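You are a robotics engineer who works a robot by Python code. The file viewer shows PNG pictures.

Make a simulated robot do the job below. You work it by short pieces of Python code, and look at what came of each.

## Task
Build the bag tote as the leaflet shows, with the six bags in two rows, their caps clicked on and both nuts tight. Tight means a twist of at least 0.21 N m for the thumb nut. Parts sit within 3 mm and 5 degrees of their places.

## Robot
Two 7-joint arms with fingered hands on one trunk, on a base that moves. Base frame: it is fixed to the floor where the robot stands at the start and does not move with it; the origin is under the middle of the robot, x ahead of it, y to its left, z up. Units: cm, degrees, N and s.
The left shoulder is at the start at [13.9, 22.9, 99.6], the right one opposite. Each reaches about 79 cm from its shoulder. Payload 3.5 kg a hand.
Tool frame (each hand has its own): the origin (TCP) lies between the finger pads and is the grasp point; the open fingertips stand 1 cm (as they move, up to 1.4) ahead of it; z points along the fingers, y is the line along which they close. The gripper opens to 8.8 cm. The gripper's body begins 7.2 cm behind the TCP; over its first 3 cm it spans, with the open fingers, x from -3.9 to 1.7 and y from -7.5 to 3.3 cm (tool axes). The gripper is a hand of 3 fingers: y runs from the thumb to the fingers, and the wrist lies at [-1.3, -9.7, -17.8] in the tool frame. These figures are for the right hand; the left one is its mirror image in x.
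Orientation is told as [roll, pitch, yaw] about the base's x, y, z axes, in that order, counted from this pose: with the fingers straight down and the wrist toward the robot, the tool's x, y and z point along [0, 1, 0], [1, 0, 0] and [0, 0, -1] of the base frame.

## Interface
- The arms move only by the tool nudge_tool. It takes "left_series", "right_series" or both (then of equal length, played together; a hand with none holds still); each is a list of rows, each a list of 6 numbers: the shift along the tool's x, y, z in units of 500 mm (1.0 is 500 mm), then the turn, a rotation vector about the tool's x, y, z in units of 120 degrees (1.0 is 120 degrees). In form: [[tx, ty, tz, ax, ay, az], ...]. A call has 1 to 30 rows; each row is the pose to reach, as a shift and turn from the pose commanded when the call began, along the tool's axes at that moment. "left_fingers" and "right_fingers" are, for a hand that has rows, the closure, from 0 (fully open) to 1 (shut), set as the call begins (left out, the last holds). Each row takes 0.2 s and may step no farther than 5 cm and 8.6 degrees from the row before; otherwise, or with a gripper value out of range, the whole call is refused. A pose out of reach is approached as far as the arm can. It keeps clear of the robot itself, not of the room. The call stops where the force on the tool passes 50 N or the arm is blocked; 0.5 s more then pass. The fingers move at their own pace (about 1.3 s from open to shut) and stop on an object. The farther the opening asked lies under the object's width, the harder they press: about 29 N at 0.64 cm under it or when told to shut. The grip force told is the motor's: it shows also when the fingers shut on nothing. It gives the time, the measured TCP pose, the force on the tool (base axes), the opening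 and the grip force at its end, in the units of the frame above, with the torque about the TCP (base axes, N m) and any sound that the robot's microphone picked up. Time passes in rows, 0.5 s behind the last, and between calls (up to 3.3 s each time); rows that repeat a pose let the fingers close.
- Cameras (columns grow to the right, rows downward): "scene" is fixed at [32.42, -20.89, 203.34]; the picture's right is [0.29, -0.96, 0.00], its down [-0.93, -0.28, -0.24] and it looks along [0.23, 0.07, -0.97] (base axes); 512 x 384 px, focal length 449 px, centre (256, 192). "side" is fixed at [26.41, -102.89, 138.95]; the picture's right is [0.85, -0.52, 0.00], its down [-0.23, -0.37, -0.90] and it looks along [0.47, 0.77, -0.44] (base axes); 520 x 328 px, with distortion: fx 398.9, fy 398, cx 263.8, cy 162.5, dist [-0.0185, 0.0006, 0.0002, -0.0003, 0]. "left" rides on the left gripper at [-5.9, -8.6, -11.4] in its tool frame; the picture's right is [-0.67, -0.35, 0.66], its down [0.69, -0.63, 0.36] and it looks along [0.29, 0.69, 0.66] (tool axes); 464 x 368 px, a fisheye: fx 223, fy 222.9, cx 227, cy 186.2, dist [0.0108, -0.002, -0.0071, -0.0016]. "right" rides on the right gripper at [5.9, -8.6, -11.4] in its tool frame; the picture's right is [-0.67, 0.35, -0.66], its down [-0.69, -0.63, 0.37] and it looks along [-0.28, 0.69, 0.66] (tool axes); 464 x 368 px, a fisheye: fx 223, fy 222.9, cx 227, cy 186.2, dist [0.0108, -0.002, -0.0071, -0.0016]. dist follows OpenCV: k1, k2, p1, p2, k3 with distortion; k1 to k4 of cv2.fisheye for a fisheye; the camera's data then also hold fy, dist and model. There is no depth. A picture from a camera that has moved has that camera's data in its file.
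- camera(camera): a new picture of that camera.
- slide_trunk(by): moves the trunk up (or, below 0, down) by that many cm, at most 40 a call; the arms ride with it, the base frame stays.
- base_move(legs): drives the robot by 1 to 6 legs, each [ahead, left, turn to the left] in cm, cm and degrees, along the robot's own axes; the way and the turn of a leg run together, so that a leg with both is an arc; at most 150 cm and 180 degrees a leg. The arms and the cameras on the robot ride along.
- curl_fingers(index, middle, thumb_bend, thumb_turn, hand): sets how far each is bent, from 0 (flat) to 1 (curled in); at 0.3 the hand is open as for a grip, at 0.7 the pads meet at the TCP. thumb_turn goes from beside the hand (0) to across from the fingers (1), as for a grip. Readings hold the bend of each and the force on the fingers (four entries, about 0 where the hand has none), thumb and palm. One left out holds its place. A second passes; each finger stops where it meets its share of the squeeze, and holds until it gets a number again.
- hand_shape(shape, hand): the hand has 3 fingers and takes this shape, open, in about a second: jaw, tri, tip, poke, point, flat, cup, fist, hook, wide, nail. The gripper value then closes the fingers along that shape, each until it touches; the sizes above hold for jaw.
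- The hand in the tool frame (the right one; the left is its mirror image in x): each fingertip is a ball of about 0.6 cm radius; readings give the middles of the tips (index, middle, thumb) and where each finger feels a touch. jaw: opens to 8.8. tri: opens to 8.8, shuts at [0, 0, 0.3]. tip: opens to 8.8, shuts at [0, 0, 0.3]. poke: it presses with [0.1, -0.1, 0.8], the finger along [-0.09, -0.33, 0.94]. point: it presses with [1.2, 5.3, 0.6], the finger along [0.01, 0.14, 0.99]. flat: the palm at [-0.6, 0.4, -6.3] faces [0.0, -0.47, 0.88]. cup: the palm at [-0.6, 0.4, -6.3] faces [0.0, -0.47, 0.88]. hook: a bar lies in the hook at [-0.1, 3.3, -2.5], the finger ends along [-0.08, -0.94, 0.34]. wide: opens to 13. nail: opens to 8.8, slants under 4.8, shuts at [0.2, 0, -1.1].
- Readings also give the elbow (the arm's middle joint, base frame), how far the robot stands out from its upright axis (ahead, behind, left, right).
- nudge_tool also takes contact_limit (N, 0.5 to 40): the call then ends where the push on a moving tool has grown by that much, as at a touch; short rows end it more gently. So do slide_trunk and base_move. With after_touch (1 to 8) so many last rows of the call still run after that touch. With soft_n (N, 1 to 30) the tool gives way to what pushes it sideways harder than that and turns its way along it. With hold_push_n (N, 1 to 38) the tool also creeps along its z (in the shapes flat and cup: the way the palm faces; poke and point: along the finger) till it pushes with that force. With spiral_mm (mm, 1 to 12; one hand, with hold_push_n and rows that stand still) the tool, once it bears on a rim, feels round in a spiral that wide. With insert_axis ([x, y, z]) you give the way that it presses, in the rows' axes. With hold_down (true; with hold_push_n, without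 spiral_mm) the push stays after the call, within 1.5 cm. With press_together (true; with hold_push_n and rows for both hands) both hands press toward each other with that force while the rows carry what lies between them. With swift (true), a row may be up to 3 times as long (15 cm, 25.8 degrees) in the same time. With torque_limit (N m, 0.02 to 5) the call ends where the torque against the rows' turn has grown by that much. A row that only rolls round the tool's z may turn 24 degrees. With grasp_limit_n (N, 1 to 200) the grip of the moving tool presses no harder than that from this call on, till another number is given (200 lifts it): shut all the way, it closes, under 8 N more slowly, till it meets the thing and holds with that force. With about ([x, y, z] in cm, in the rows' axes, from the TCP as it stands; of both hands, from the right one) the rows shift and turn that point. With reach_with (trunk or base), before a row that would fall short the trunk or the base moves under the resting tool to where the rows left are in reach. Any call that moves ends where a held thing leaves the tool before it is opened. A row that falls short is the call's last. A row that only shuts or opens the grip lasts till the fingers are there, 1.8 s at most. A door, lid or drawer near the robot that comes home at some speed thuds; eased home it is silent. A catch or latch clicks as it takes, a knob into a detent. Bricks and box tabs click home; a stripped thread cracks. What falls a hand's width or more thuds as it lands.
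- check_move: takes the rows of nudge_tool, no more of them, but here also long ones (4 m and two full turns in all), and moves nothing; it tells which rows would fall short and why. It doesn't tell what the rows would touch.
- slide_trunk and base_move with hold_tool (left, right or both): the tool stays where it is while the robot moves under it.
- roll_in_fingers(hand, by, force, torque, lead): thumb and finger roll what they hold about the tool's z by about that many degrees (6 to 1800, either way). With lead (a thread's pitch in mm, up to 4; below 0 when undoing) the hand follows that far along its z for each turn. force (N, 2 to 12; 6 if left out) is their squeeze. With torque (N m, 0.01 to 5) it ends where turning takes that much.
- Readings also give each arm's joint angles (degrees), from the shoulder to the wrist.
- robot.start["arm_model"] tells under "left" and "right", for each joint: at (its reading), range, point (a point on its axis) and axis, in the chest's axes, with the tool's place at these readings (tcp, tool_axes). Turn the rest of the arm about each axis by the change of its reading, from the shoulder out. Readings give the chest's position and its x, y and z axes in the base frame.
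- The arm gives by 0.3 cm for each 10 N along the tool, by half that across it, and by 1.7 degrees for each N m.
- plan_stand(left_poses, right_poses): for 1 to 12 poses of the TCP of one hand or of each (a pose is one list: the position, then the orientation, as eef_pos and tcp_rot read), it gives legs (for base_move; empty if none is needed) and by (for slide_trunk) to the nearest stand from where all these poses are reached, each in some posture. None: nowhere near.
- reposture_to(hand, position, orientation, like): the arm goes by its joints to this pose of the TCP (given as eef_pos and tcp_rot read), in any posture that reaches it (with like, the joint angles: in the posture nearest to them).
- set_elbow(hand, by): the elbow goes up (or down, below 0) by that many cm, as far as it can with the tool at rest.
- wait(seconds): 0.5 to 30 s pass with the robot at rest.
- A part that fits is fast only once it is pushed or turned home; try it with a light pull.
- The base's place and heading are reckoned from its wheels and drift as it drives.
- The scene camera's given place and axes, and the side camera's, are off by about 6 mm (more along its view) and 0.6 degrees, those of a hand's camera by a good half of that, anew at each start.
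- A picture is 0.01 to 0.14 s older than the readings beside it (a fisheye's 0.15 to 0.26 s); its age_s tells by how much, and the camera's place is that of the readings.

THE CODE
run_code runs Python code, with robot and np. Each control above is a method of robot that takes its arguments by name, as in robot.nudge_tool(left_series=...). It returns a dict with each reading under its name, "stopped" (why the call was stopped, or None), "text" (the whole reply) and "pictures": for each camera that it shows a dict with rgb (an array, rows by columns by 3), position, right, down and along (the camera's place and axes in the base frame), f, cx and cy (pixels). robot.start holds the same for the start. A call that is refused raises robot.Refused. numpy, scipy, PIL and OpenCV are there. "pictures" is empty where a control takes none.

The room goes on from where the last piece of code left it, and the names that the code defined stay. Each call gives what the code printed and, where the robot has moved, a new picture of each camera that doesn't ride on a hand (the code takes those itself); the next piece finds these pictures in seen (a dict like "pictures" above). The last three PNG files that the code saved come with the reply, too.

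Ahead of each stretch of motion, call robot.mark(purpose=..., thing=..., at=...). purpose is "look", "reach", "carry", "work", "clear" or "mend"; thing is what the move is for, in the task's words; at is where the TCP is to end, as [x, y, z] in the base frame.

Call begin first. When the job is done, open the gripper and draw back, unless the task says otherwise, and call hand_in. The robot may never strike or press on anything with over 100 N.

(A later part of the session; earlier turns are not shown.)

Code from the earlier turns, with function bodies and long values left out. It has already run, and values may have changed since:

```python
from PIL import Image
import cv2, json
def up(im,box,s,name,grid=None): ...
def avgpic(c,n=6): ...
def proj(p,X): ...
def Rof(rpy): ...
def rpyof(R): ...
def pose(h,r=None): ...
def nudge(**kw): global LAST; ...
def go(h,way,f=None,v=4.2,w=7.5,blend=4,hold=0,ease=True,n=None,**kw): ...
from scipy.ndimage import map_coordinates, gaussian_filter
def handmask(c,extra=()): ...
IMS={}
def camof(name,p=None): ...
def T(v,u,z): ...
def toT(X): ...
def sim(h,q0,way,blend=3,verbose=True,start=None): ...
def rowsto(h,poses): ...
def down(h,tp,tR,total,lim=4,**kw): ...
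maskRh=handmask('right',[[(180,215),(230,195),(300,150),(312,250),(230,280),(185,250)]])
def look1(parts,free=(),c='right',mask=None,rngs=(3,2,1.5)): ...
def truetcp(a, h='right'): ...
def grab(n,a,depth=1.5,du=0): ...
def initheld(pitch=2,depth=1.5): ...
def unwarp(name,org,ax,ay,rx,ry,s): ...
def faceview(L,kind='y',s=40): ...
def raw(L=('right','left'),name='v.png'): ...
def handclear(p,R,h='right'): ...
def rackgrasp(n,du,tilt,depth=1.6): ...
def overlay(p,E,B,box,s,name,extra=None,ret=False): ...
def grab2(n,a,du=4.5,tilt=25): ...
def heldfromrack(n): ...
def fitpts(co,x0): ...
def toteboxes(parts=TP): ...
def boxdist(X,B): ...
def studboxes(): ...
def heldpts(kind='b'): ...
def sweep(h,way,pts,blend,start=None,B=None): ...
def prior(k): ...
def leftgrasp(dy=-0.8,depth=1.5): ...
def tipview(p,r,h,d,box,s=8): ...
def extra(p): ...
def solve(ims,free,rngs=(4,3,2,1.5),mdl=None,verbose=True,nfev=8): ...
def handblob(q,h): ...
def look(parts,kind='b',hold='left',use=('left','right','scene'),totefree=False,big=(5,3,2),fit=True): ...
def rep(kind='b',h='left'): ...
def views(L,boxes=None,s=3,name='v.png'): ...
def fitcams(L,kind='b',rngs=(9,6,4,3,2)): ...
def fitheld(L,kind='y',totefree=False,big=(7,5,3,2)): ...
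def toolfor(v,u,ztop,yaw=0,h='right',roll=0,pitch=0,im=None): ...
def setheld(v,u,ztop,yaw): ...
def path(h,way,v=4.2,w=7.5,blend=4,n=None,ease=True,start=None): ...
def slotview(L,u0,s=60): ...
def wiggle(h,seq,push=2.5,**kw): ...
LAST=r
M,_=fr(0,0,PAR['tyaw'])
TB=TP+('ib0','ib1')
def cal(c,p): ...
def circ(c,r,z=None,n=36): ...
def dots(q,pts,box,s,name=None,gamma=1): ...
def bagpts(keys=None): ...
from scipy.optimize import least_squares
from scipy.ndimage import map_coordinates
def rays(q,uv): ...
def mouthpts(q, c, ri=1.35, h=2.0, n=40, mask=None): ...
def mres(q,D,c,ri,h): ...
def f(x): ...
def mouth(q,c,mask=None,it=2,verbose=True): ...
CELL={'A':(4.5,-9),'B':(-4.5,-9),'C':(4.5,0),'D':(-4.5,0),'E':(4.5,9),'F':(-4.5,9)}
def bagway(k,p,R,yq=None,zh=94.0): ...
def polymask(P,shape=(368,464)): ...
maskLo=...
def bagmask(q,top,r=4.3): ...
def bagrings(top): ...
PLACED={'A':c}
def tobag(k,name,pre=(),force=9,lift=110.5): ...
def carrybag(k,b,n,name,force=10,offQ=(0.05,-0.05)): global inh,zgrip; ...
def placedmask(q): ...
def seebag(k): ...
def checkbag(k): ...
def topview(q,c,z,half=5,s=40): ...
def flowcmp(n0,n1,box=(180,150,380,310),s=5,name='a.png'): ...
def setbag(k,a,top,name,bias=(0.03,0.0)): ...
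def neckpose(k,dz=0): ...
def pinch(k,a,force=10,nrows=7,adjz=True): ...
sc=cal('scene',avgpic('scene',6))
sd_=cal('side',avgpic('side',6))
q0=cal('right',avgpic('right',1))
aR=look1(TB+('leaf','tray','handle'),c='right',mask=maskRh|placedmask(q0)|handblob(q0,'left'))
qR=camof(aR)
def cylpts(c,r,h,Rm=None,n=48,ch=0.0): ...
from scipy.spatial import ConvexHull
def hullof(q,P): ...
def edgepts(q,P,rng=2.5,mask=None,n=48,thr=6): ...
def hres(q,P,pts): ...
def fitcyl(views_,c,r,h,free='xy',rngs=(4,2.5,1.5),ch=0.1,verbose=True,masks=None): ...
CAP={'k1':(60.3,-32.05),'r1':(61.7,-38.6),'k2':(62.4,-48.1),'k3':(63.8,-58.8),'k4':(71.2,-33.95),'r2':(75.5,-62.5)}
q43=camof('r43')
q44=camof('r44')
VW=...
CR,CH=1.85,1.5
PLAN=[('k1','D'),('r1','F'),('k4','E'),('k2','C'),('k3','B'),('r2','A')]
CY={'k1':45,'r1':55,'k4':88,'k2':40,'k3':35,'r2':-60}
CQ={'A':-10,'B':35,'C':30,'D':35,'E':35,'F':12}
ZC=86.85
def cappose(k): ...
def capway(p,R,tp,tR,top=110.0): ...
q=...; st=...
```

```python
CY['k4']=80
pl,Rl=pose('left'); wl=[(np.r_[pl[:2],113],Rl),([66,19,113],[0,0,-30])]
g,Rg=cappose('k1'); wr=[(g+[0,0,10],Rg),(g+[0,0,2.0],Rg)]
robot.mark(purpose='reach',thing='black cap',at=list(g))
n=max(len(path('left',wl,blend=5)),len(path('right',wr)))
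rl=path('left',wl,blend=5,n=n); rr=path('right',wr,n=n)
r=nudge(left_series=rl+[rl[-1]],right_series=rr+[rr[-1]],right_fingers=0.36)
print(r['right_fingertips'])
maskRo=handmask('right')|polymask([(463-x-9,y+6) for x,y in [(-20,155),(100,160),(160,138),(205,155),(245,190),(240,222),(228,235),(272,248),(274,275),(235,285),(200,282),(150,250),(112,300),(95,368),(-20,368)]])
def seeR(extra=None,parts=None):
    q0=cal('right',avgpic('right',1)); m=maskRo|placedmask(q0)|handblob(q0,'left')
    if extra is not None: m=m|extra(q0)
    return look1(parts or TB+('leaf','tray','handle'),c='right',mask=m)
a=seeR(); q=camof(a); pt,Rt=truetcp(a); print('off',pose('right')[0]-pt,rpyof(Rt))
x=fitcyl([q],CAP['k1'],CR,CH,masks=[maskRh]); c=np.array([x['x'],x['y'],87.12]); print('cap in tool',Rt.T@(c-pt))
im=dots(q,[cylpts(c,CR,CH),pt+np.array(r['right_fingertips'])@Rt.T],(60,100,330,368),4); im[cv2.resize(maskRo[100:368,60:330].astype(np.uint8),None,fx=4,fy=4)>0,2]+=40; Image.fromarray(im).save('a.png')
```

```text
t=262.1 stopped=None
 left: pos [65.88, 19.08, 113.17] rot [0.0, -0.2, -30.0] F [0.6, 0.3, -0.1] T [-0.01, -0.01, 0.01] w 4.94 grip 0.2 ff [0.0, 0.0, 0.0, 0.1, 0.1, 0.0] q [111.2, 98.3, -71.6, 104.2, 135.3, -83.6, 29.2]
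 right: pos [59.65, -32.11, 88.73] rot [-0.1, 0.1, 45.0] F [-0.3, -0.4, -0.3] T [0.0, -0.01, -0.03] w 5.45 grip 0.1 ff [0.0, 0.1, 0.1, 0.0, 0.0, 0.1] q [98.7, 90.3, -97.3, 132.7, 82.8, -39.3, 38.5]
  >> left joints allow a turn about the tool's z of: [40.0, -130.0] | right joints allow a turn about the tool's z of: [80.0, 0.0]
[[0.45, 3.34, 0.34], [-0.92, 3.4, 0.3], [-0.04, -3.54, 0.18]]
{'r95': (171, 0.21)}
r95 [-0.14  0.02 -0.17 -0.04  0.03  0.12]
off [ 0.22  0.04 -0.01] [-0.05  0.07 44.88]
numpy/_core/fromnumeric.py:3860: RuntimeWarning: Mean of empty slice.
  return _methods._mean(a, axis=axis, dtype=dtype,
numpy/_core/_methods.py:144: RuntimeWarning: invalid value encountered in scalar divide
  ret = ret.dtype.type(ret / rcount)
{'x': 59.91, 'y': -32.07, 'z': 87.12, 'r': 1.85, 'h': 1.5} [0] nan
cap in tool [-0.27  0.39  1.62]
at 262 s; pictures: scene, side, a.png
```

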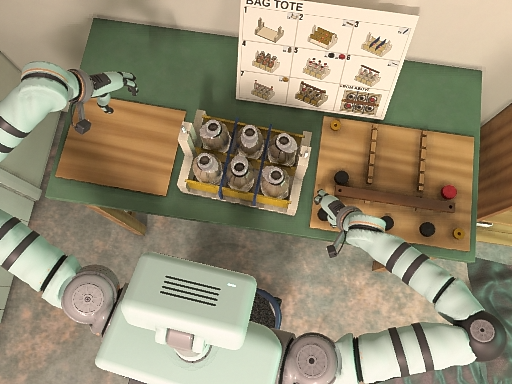

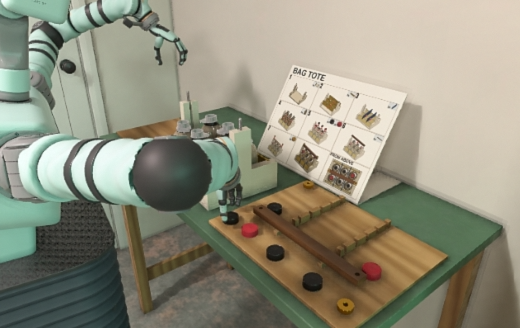

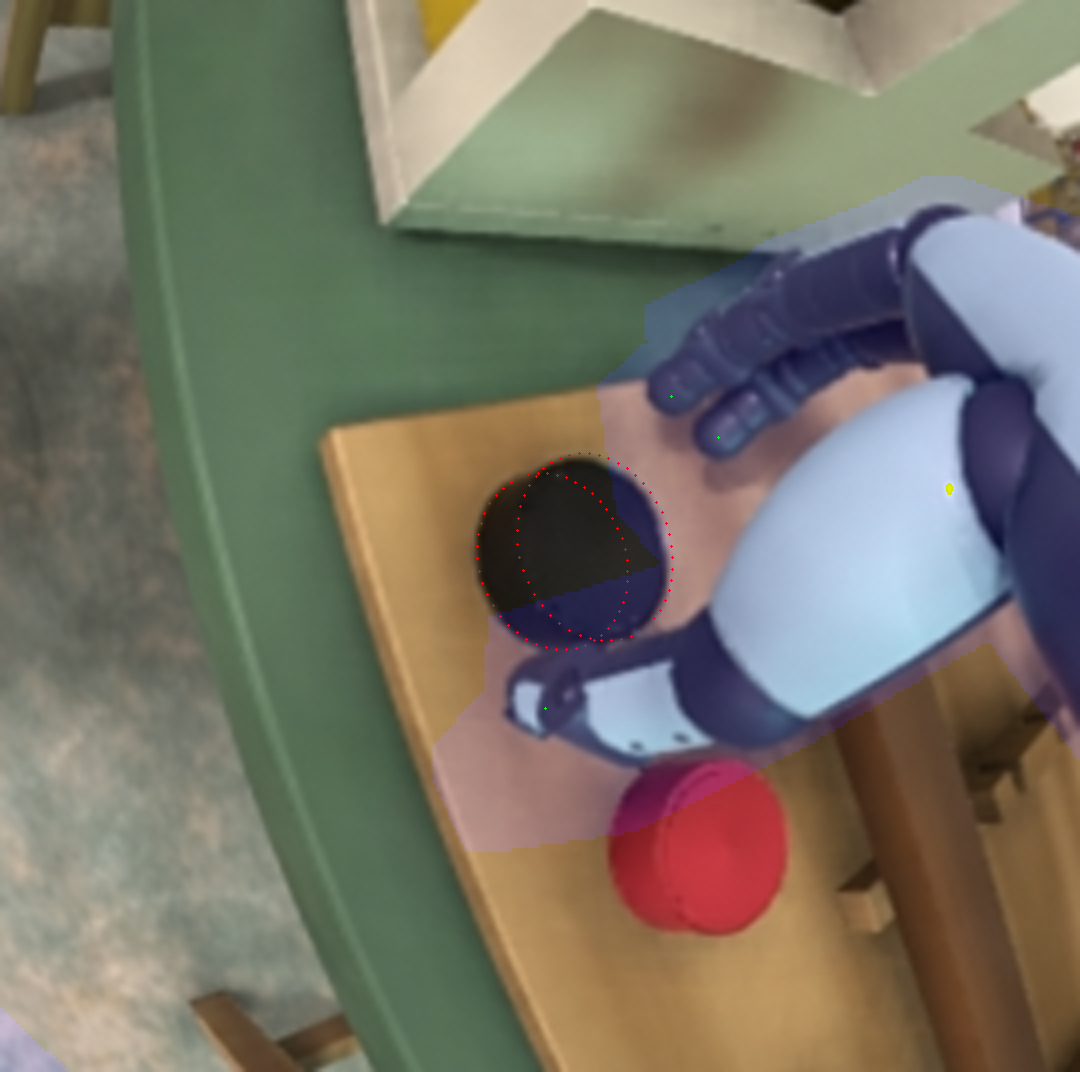

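```python
def gripcap(k,a,force=20,name='cap'):
    q=camof(a); pt,Rt=truetcp(a); p,R=pose('right')
    x=fitcyl([q],CAP[k],CR,CH,ch=0.2,verbose=False); c=np.array([x['x'],x['y'],87.12]); print('cap',c,c-CAP[k],'in tool',Rt.T@(c-pt))
    Rg=Rof([0,0,CY[k]]); g=np.r_[c[:2],ZC]-Rg@[-0.15,0.1,0]+(p-pt); D=Rg@Rt.T
    r=go('right',[(g+[0,0,1.0],D@R),(g,D@R)],v=1.0,blend=0.4,contact_limit=4)
    if r['stopped']: raw(); return
    r=nudge(right_series=[[0]*6]*3,right_fingers=1.0,grasp_limit_n=force); print(r['right_fingertips'],r.get('right_touch'))
    a=seeR(); q=camof(a); pt,Rt=truetcp(a); print('tcp',pt,rpyof(Rt),'cap as before in tool',Rt.T@(c-pt))
    dots(q,[cylpts(c,CR,CH,ch=0.2),pt+np.array(r['right_fingertips'])@Rt.T],(150,170,280,290),8,'a.png',gamma=0.7)
    return a,c
a,c=gripcap('k1',a)
```

```text
cap [ 59.86 -32.09  87.12] [-0.04 -0.02  0.  ] in tool [-0.26  0.35  1.62]
t=263.5 stopped=None
 right: pos [60.06, -31.95, 86.92] rot [-0.1, 0.1, 45.0] F [0.6, -0.3, -1.0] T [0.02, 0.02, 0.02] w 5.45 grip 0.0 ff [0.0, 0.0, 0.1, 0.0, 0.0, 0.0] q [95.7, 88.4, -97.4, 131.4, 77.8, -37.7, 40.4]
  >> right joints allow a turn about the tool's z of: [80.0, 0.0]
t=265.4 stopped=None
 right: pos [60.06, -31.95, 86.93] rot [-0.1, 0.1, 45.0] F [-0.6, 0.5, 0.6] T [-0.01, 0.03, 0.01] w 2.87 grip 15.8 ff [8.2, 4.7, 0.1, 0.1, 12.8, 0.0] q [95.7, 88.4, -97.4, 131.4, 77.8, -37.7, 40.4]
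  >> right joints allow a turn about the tool's z of: [80.0, 0.0]
[[0.48, 2.0, 0.39], [-0.88, 1.98, 0.25], [0.02, -2.36, 0.25]] [[0.36, 1.69, 0.39], [-0.79, 1.61, 0.3], [-0.08, -1.89, 0.21]]
{'r96': (153, 0.22)}
r96 [-0.13  0.08 -0.2  -0.14 -0.01  0.15]
tcp [ 59.82 -32.08  86.94] [-0.04  0.16 44.81] cap as before in tool [-0.04  0.03 -0.18]
at 265 s; pictures: scene, side, a.png
```

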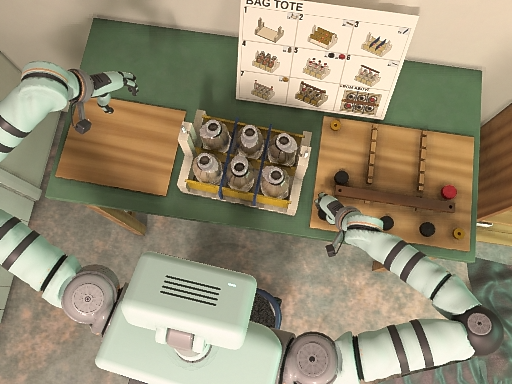

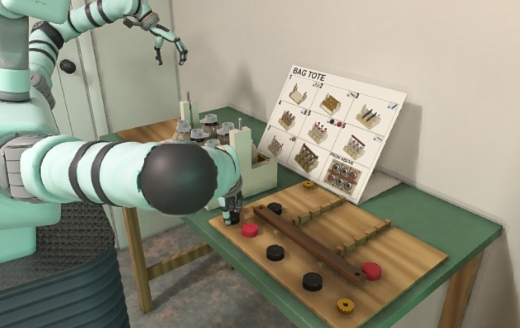

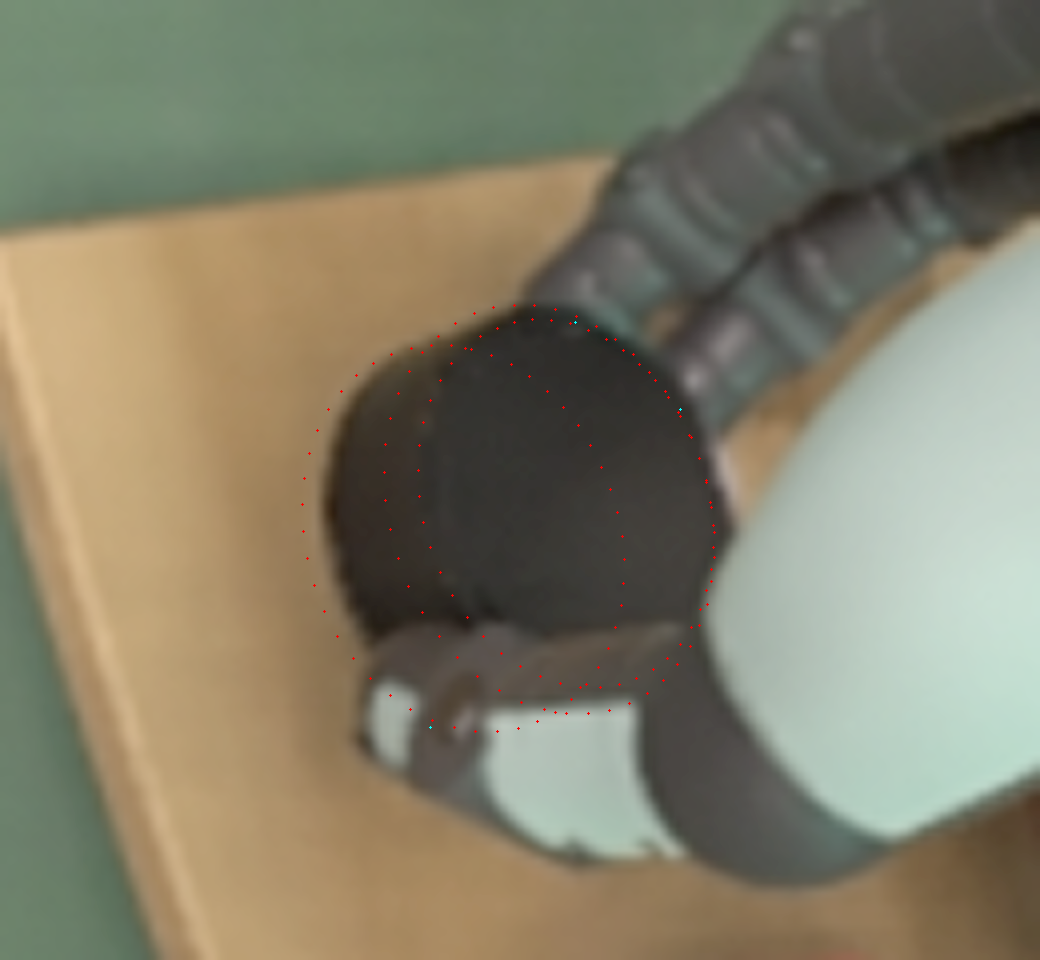

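```python
for k in 'ABCDEF': PLACED[k]=(mouth(sc,PLACED[k],verbose=False)+PLACED[k])/2
def carrycap(kb,inh,name,off=(0.1,0.1,0),gap=0.6):
    p,R=pose('right'); tR=Rof([0,0,CQ[kb]]); tp=PLACED[kb]+[0,0,gap+CH]-tR@inh+off
    way=capway(p,R,tp,tR,top=110.5)
    P=cylpts(p+R@inh,CR,CH,n=12); sweep('right',way,P,7)
    robot.mark(purpose='carry',thing=name,at=list(tp-[0,0,gap+1.2]))
    r=go('right',way,blend=7,hold=1); print(r['right_fingertips'],r.get('right_touch'),r['right_elbow'])
inh=np.array([-0.2,0.2,-0.18])
carrycap('D',inh,'black cap')
def neckrings(c): return [circ(c,1.6),circ(c,1.5,c[2]-1.3)]
def seecap(kb,inh):
    p,R=pose('right'); a=seeR(); q=camof(a); pt,Rt=truetcp(a); c=pt+Rt@inh
    q0=cal('left',avgpic('left',1)); b=look1(TB+('leaf','tray'),c='left',mask=maskLo|placedmask(q0)|handblob(q0,'right')); q2=camof(b)
    print('off',p-pt,rpyof(Rt))
    return a,b,c
def showcap(kb,a,b,c,Rm=None):
    out=[]
    for q,hw,s in ((camof(a),55,8),(camof(b),22,20)):
        u0,v0=proj(q,c-[0,0,1.5])[0].astype(int); u0=int(np.clip(u0,hw,463-hw)); v0=int(np.clip(v0,hw,367-hw))
        out.append(dots(q,[cylpts(c,CR,CH,Rm,ch=0.2)]+neckrings(PLACED[kb]),(u0-hw,v0-hw,u0+hw,v0+hw),s,gamma=0.7))
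    Image.fromarray(np.hstack(out)).save('a.png')
a,b,c=seecap('D',inh); showcap('D',a,b,c); print(toT(c)-toT(PLACED['D']))
raw()
```

```text
held clearance [ 5.8  5.8  5.8  5.8  5.8  6.1  6.6  7.5  7.8  7.8  7.8  7.7  7.6  7.5  7.3  7.1  6.8  6.1  5.6  5.3  5.1  5.2  5.6  6.2  7.1  8.1  9.   9.9 10.8 11.6 11.6
 11.1 10.9  9.5  8.1] {'knuckle': 5.0, 'palm': 9.7, 'flange': 12.0, 'wrist': 14.9, 'cam': 16.3}
t=270.0 stopped=None
 right: pos [62.18, -8.22, 102.01] rot [0.3, -0.3, 35.3] F [1.0, 0.0, 0.0] T [-0.01, -0.02, 0.02] w 2.58 grip 19.8 ff [12.2, 8.1, 0.0, 0.0, 18.4, 0.1] q [130.1, 48.3, -94.4, 114.1, 98.9, -61.4, 83.4]
  >> right joints allow a turn about the tool's z of: [100.0, -110.0]
[[0.57, 1.73, 0.24], [-0.95, 1.83, 0.23], [0.04, -2.26, 0.16]] [[0.32, 1.51, 0.28], [-0.87, 1.57, 0.31], [-0.08, -1.95, 0.28]] [49.66, -42.65, 126.85]
{'r97': (277, 0.2)}
r97 [-0.19 -0.04  0.17  0.19  0.02  0.1 ]
{'l98': (231, 0.14)}
l98 [ 0.01  0.11 -0.18 -0.06  0.02 -0.03]
off [-0.01 -0.18  0.21] [ 0.43 -0.48 35.35]
[-0.05  0.16  2.14]
at 270 s; pictures: scene, side, a.png, v.png
```

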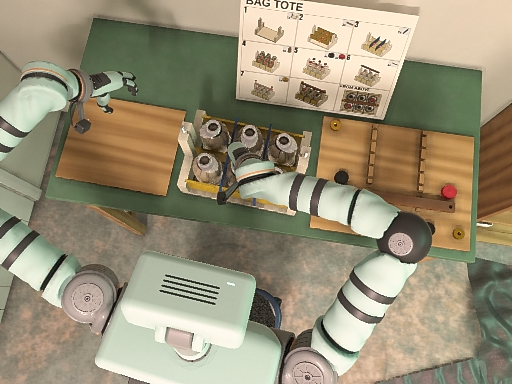

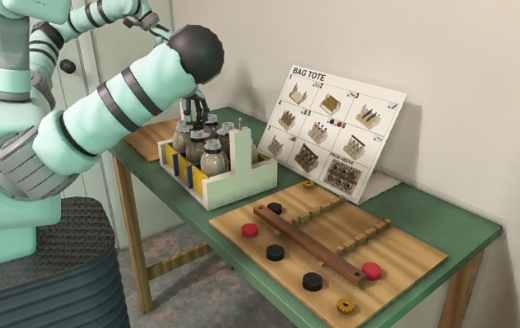

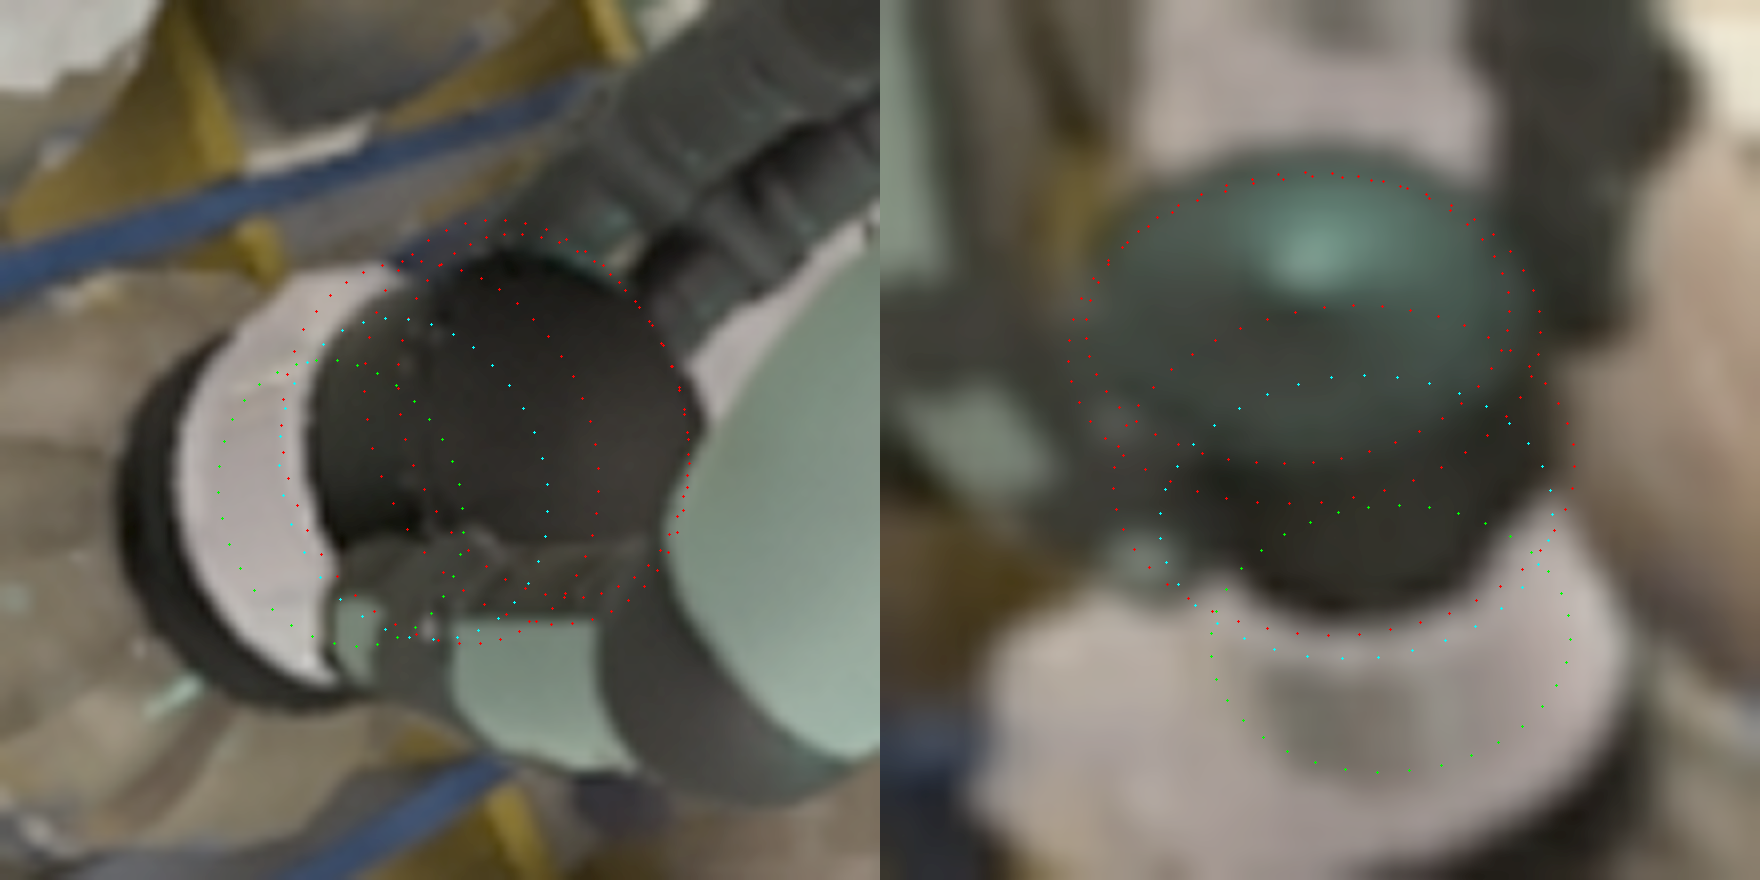

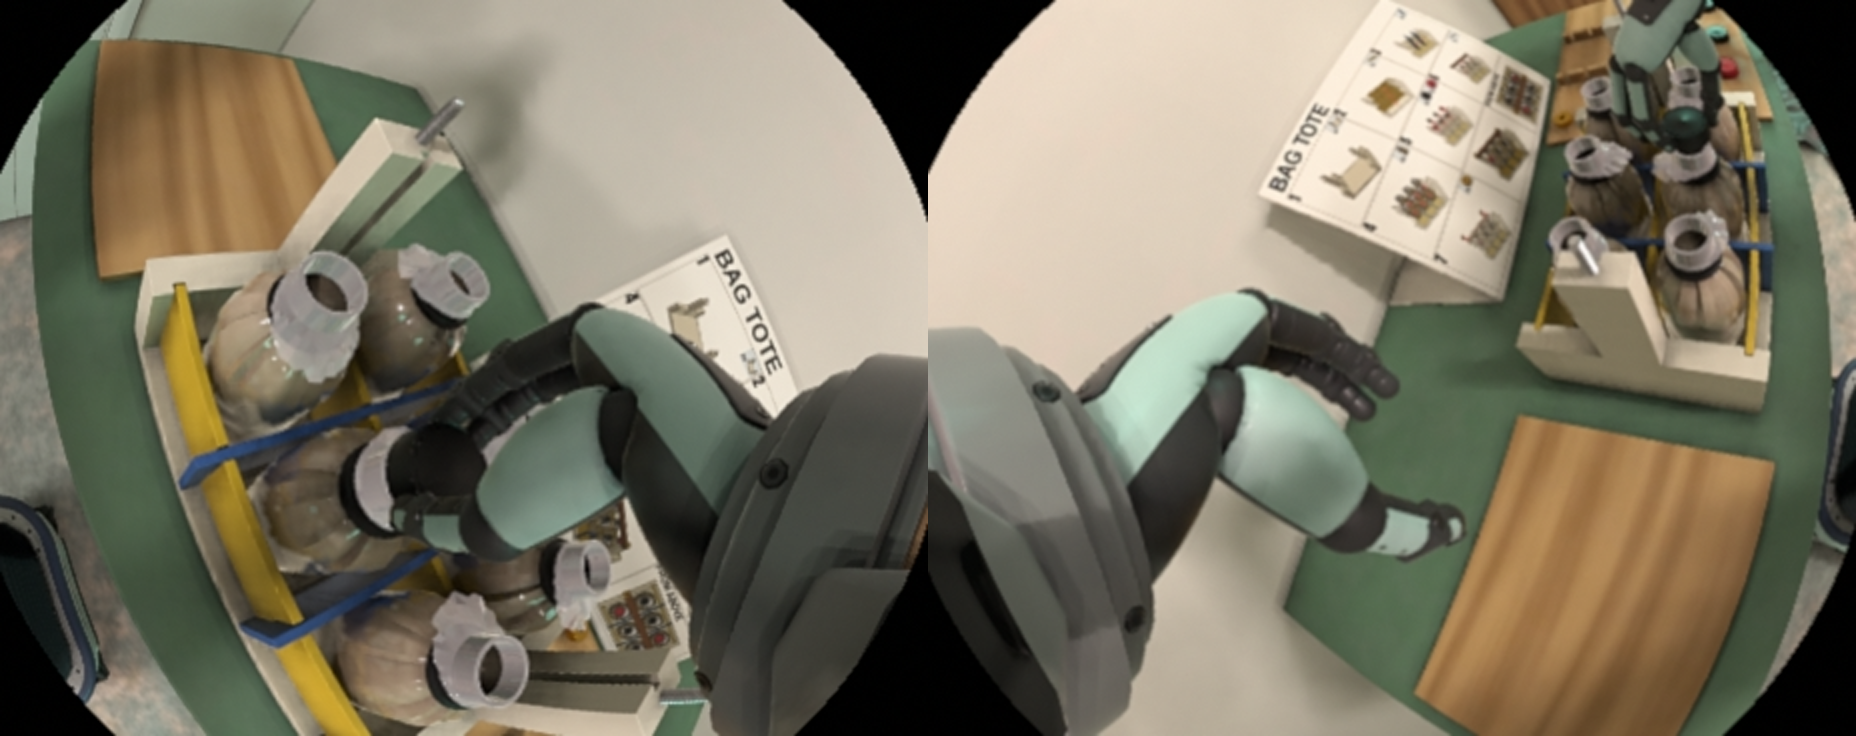

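```python
def capedges(q,P,rng,red=False,n=72):
    V,eq=hullof(q,P); V=np.vstack([V,V[:1]]); s=np.r_[0,np.cumsum(np.linalg.norm(np.diff(V,axis=0),axis=1))]
    t=np.linspace(0,s[-1],n,endpoint=False); X=np.c_[np.interp(t,s,V[:,0]),np.interp(t,s,V[:,1])]
    N=np.roll(X,-1,0)-np.roll(X,1,0); N=np.c_[N[:,1],-N[:,0]]; N/=np.linalg.norm(N,axis=1)[:,None]; N*=np.sign(((X-X.mean(0))*N).sum(1))[:,None]
    im=q['rgb'].astype(float); lin=(im/255)**2.2
    g=(im[...,1]-im[...,0]+100) if red else im.mean(2)
    g=gaussian_filter(g,0.4); d=np.arange(-rng,rng+.01,0.1); out=[]; lum=im.mean(2)
    for x,nn in zip(X,N):
        Q=x+d[:,None]*nn; v=map_coordinates(g,[Q[:,1],Q[:,0]],order=3,prefilter=False); gr=np.gradient(v)*10; i=gr.argmax()
        o=Q[i]+2*nn; lo=map_coordinates(lum,[[o[1]],[o[0]]],order=1)[0]
        if gr[i]>(12 if red else 16) and 0<i<len(d)-1 and lo>75: out.append(Q[i])
    return np.array(out).reshape(-1,2)
def thumbmask(q):
    return polymask([(205,236),(245,232),(262,196),(300,185),(330,260),(250,290),(195,262)]) if False else polymask([(194,238),(236,234),(240,215),(262,195),(300,185),(330,260),(250,290),(190,262)])
def fitcap(qs,c,red=False,r=None,rngs=(5,3,2),verbose=True,zprior=0.3):
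    c=np.array(c,float); c0=c.copy(); rr=CR if r is None else r
    for rg in rngs:
        pts=[]
        for i,q in enumerate(qs):
            P=capedges(q,cylpts(c,rr,CH,ch=0.2),rg*(1 if i==0 else 0.6),red)
            if i==0 and len(P): P=P[~thumbmask(q)[np.round(P[:,1]).astype(int),np.round(P[:,0]).astype(int)]]
            pts.append(P)
        s=least_squares(lambda v:np.concatenate([hres(q,cylpts(v[:3],rr,CH,ch=0.2),p) for q,p in zip(qs,pts)]+[(v[:3]-c0)/zprior*0.3]),c,loss='cauchy',f_scale=0.4,diff_step=1e-5); c=s.x
    if verbose: print('cap',toT(c),[len(p) for p in pts],round(float(np.median(np.abs(s.fun))),2))
    return c,pts
qs=[camof(a),camof(b)]
for rr in (1.85,1.78,1.7):
    c1,pts=fitcap(qs,c,r=rr); pt,Rt=truetcp(a); print(rr,'rel neck',toT(c1)-toT(PLACED['D']),'in tool',Rt.T@(c1-pt))
c1,pts=fitcap(qs,c,r=1.8); showcap('D',a,b,c1)
for k in 'FBCE': print(k,toT(mouth(qs[0],PLACED[k],verbose=False))-toT(PLACED[k]),toT(mouth(qs[1],PLACED[k],verbose=False))-toT(PLACED[k]))
```

```text
cap [ -4.56   0.26 102.12] [14, 30] 0.12
1.85 rel neck [-0.04 -0.09  2.28] in tool [-0.41  0.07 -0.32]
cap [ -4.67   0.32 102.21] [14, 27] 0.09
1.78 rel neck [-0.15 -0.03  2.37] in tool [-0.31  0.01 -0.42]
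cap [ -4.44   0.4  101.83] [14, 21] 0.2
1.7 rel neck [0.08 0.05 1.99] in tool [-0.36  0.25 -0.03]
cap [ -4.64   0.3  102.19] [14, 28] 0.08
F [ 0. -0.  0.] [-0.    0.04  0.  ]
B [0.01 0.02 0.  ] [0.31 0.15 0.  ]
C [0.1  0.17 0.  ] [-0.06 -0.08  0.  ]
E [-0.09  0.25  0.  ] [ 0.   -0.06  0.  ]
at 270 s; pictures: a.png
```

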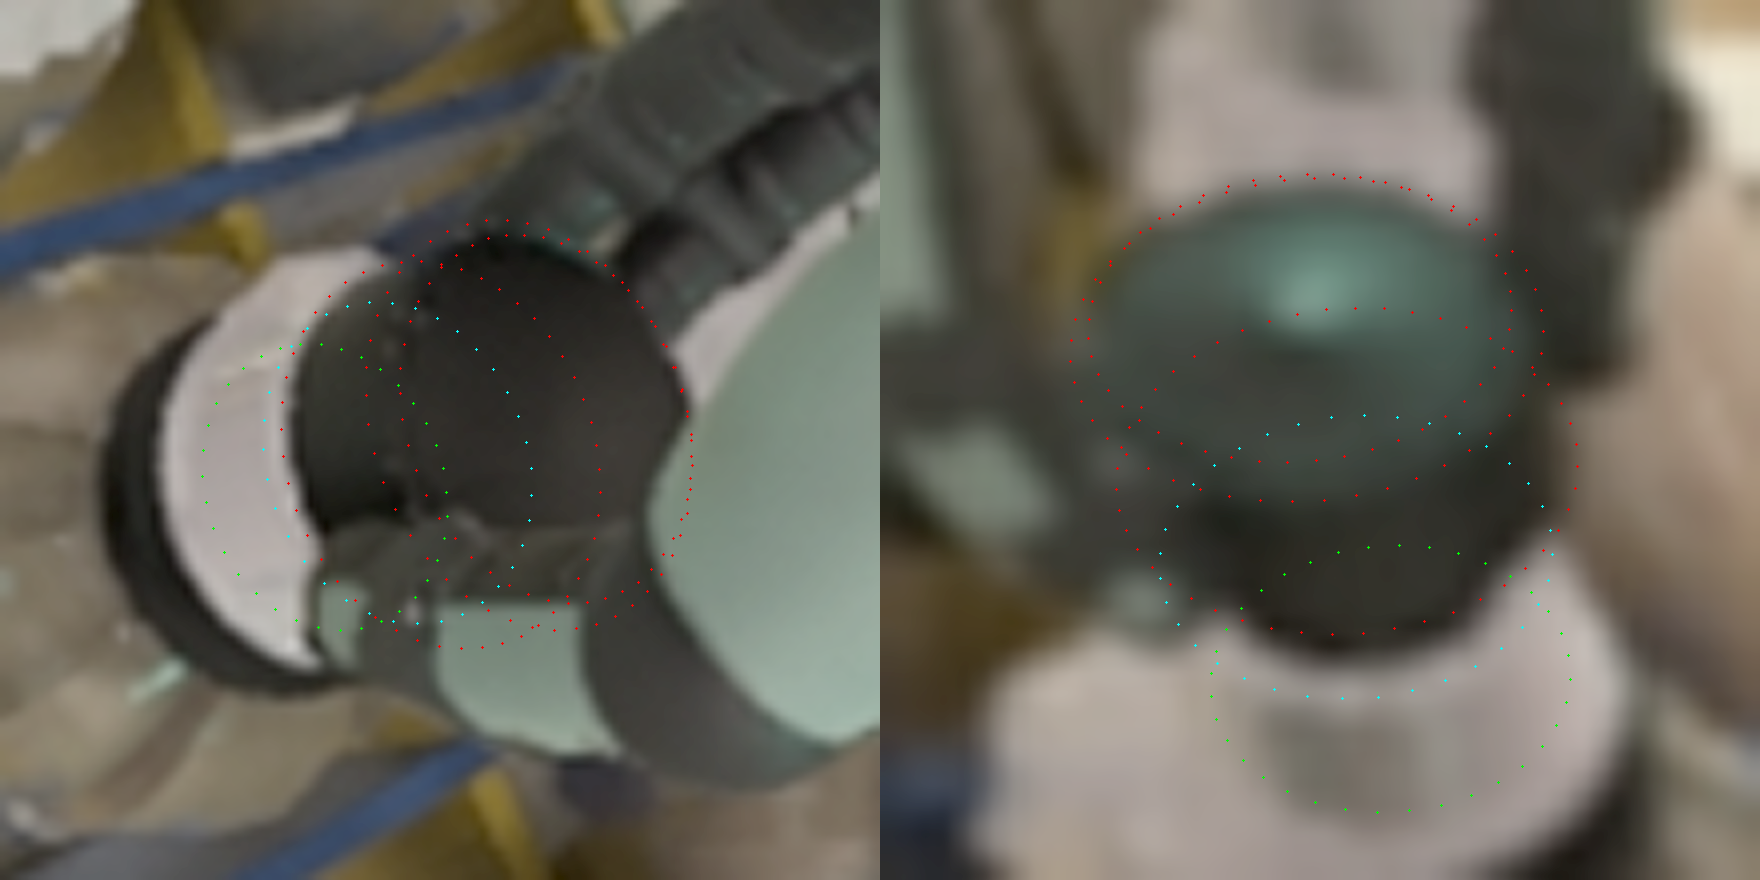

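```python
inh=np.array([-0.36,0.15,-0.2]); pt,Rt=truetcp(a); p,R=pose('right'); ztop0=(pt+Rt@inh)[2]; zr0=p[2]
tR=Rof([0,0,rpyof(Rt)[2]])@Rt.T@R; tp=p+M@[0.04,0.02,0]
robot.mark(purpose='work',thing='black cap',at=list(tp-[0,0,2]))
r=nudge(right_series=rowsto('right',[(tp-[0,0,d],tR) for d in np.arange(0.2,2.45,0.2)]),contact_limit=6)
print('cap top',ztop0-(zr0-pose('right')[0][2]),r['right_fingertips'])
a,b,c=seecap('D',inh); showcap('D',a,b,c); print(toT(c)-toT(PLACED['D']))
```

```text
t=272.0 stopped=stopped in row 7 (right hand): the force on the tool changed by as much as was asked; the commanded pose now lies on the row's line, as far along as the tool got
 right: pos [62.22, -8.09, 100.99] rot [-0.2, 0.1, 35.4] F [-0.5, 0.0, 3.8] T [0.02, -0.01, 0.0] w 2.59 grip 20.2 ff [12.9, 8.4, 0.1, 0.0, 19.6, 0.0] q [129.3, 47.5, -94.9, 114.1, 97.3, -61.3, 84.2]
  >> right joints allow a turn about the tool's z of: [100.0, -110.0] | stopped in row 7 (right hand): the force on the tool changed by as much as was asked; the commanded pose now lies on the row's line, as far along as the tool got
cap top 100.97840406516109 [[0.57, 1.73, 0.24], [-0.96, 1.9, 0.31], [-0.1, -2.23, 0.19]]
{'r99': (266, 0.2)}
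r99 [-0.1   0.01  0.03  0.08  0.1   0.06]
{'l100': (233, 0.15)}
l100 [-0.03  0.12 -0.15 -0.07  0.04 -0.03]
off [ 0.03 -0.04  0.07] [-0.19 -0.04 35.37]
[-0.01 -0.01  1.28]
at 272 s; pictures: scene, side, a.png
```

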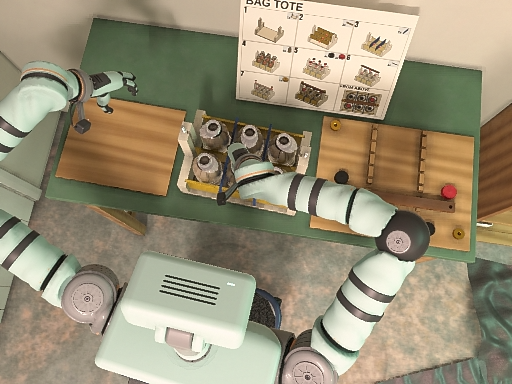

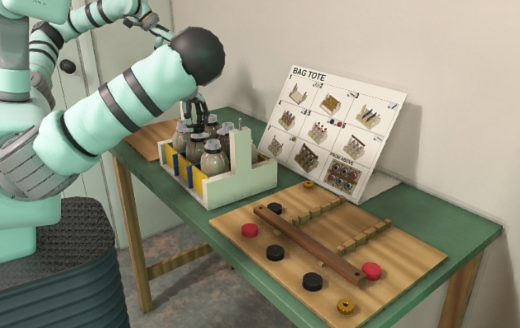

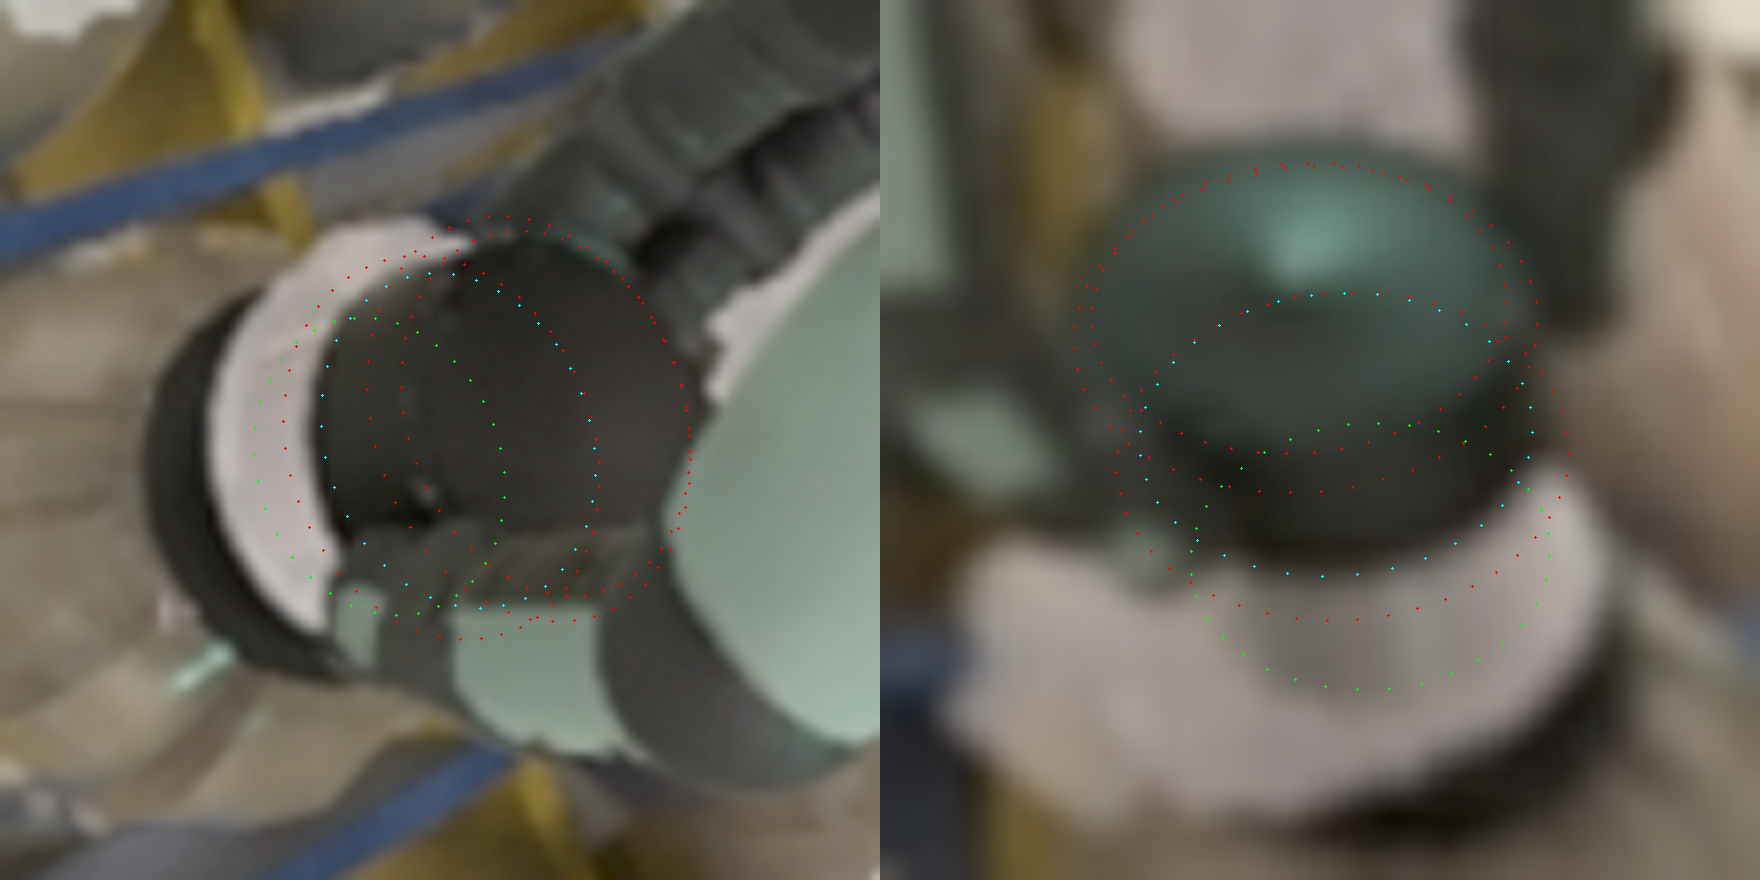

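```python
flowcmp('r97','r99',box=(160,180,270,280),s=9,name='a.png')
q=camof('r99'); 
flowcmp('l98','l100',box=(350,40,410,110),s=14,name='b.png')
sd2=cal('side',avgpic('side',6)); u0,v0=proj(sd2,c)[0].astype(int); _=dots(sd2,[cylpts(c,CR,CH,ch=0.2)]+neckrings(PLACED['D']),(u0-20,v0-15,u0+20,v0+20),22,'c.png')
```

```text
at 272 s; pictures: a.png, b.png, c.png
```

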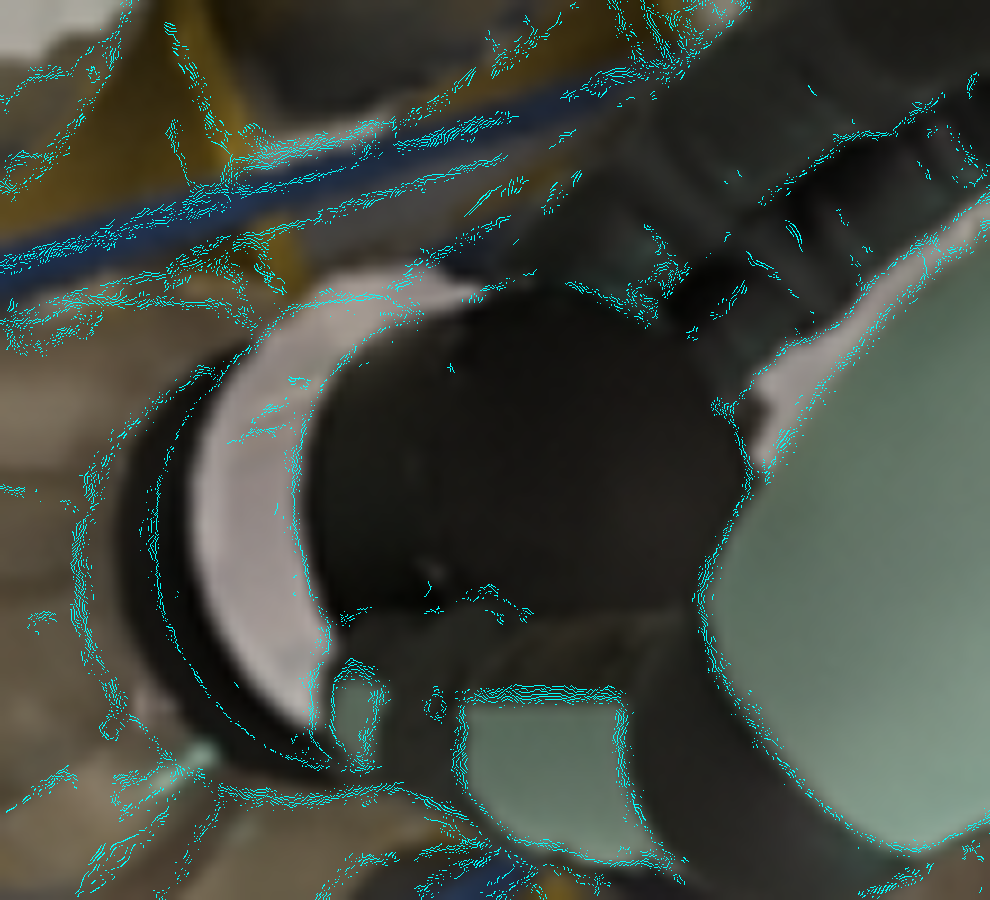

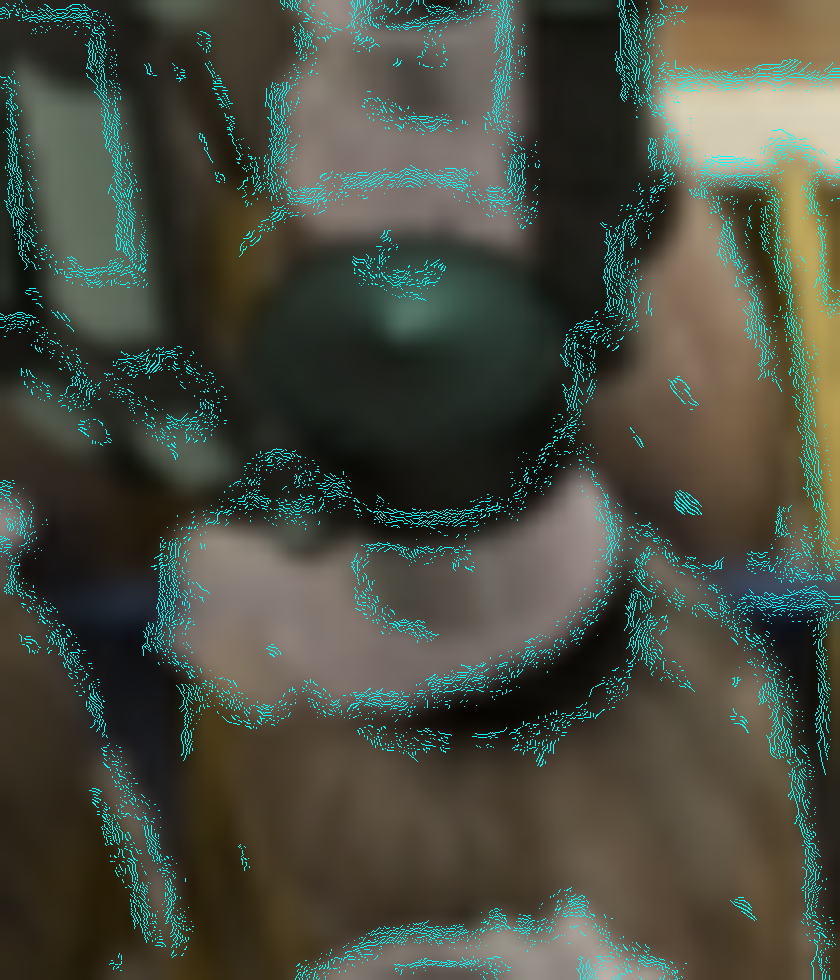

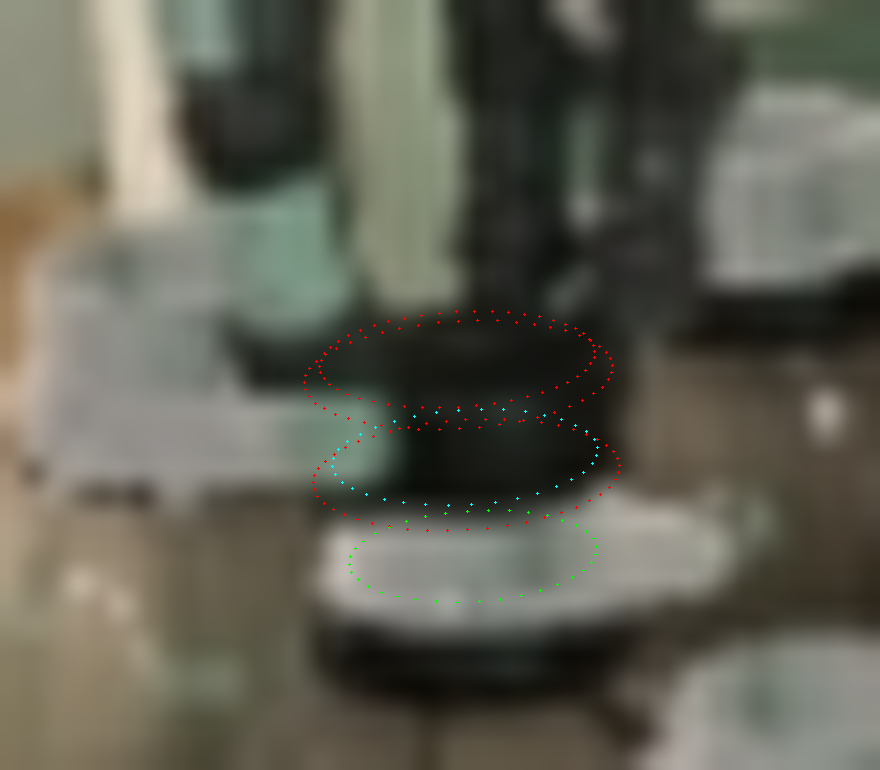

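```python
z1=pose('right')[0][2]
r=nudge(right_series=[[0]*6]*5,hold_push_n=20)
print(z1-pose('right')[0][2],r['right_fingertips'],r.get('right_touch'))
a,b,c=seecap('D',inh); showcap('D',a,b,c); print(toT(c)-toT(PLACED['D']))
```

```text
t=273.1 stopped=None
 right: pos [62.32, -8.14, 100.82] rot [-0.2, -0.1, 35.1] F [1.0, -0.5, 19.3] T [0.07, -0.05, -0.06] w 2.68 grip 19.9 ff [11.9, 9.3, 0.0, 0.1, 19.7, 0.1] q [128.9, 47.2, -95.1, 113.9, 96.7, -61.3, 84.6]
  >> right joints allow a turn about the tool's z of: [100.0, -110.0]
0.1700000000000017 [[0.51, 1.63, 0.36], [-0.88, 1.93, 0.2], [-0.1, -2.23, 0.19]] [[0.37, 1.44, 0.22], [-0.9, 1.56, 0.22], [-0.16, -1.9, 0.3]]
{'r101': (261, 0.2)}
r101 [-0.14  0.1  -0.    0.07  0.06  0.01]
{'l102': (233, 0.14)}
l102 [-0.04  0.2  -0.06 -0.13 -0.01  0.02]
off [0.1  0.04 0.11] [-0.21 -0.19 35.12]
[ 0.02 -0.14  1.07]
at 273 s; pictures: scene, side, a.png
```

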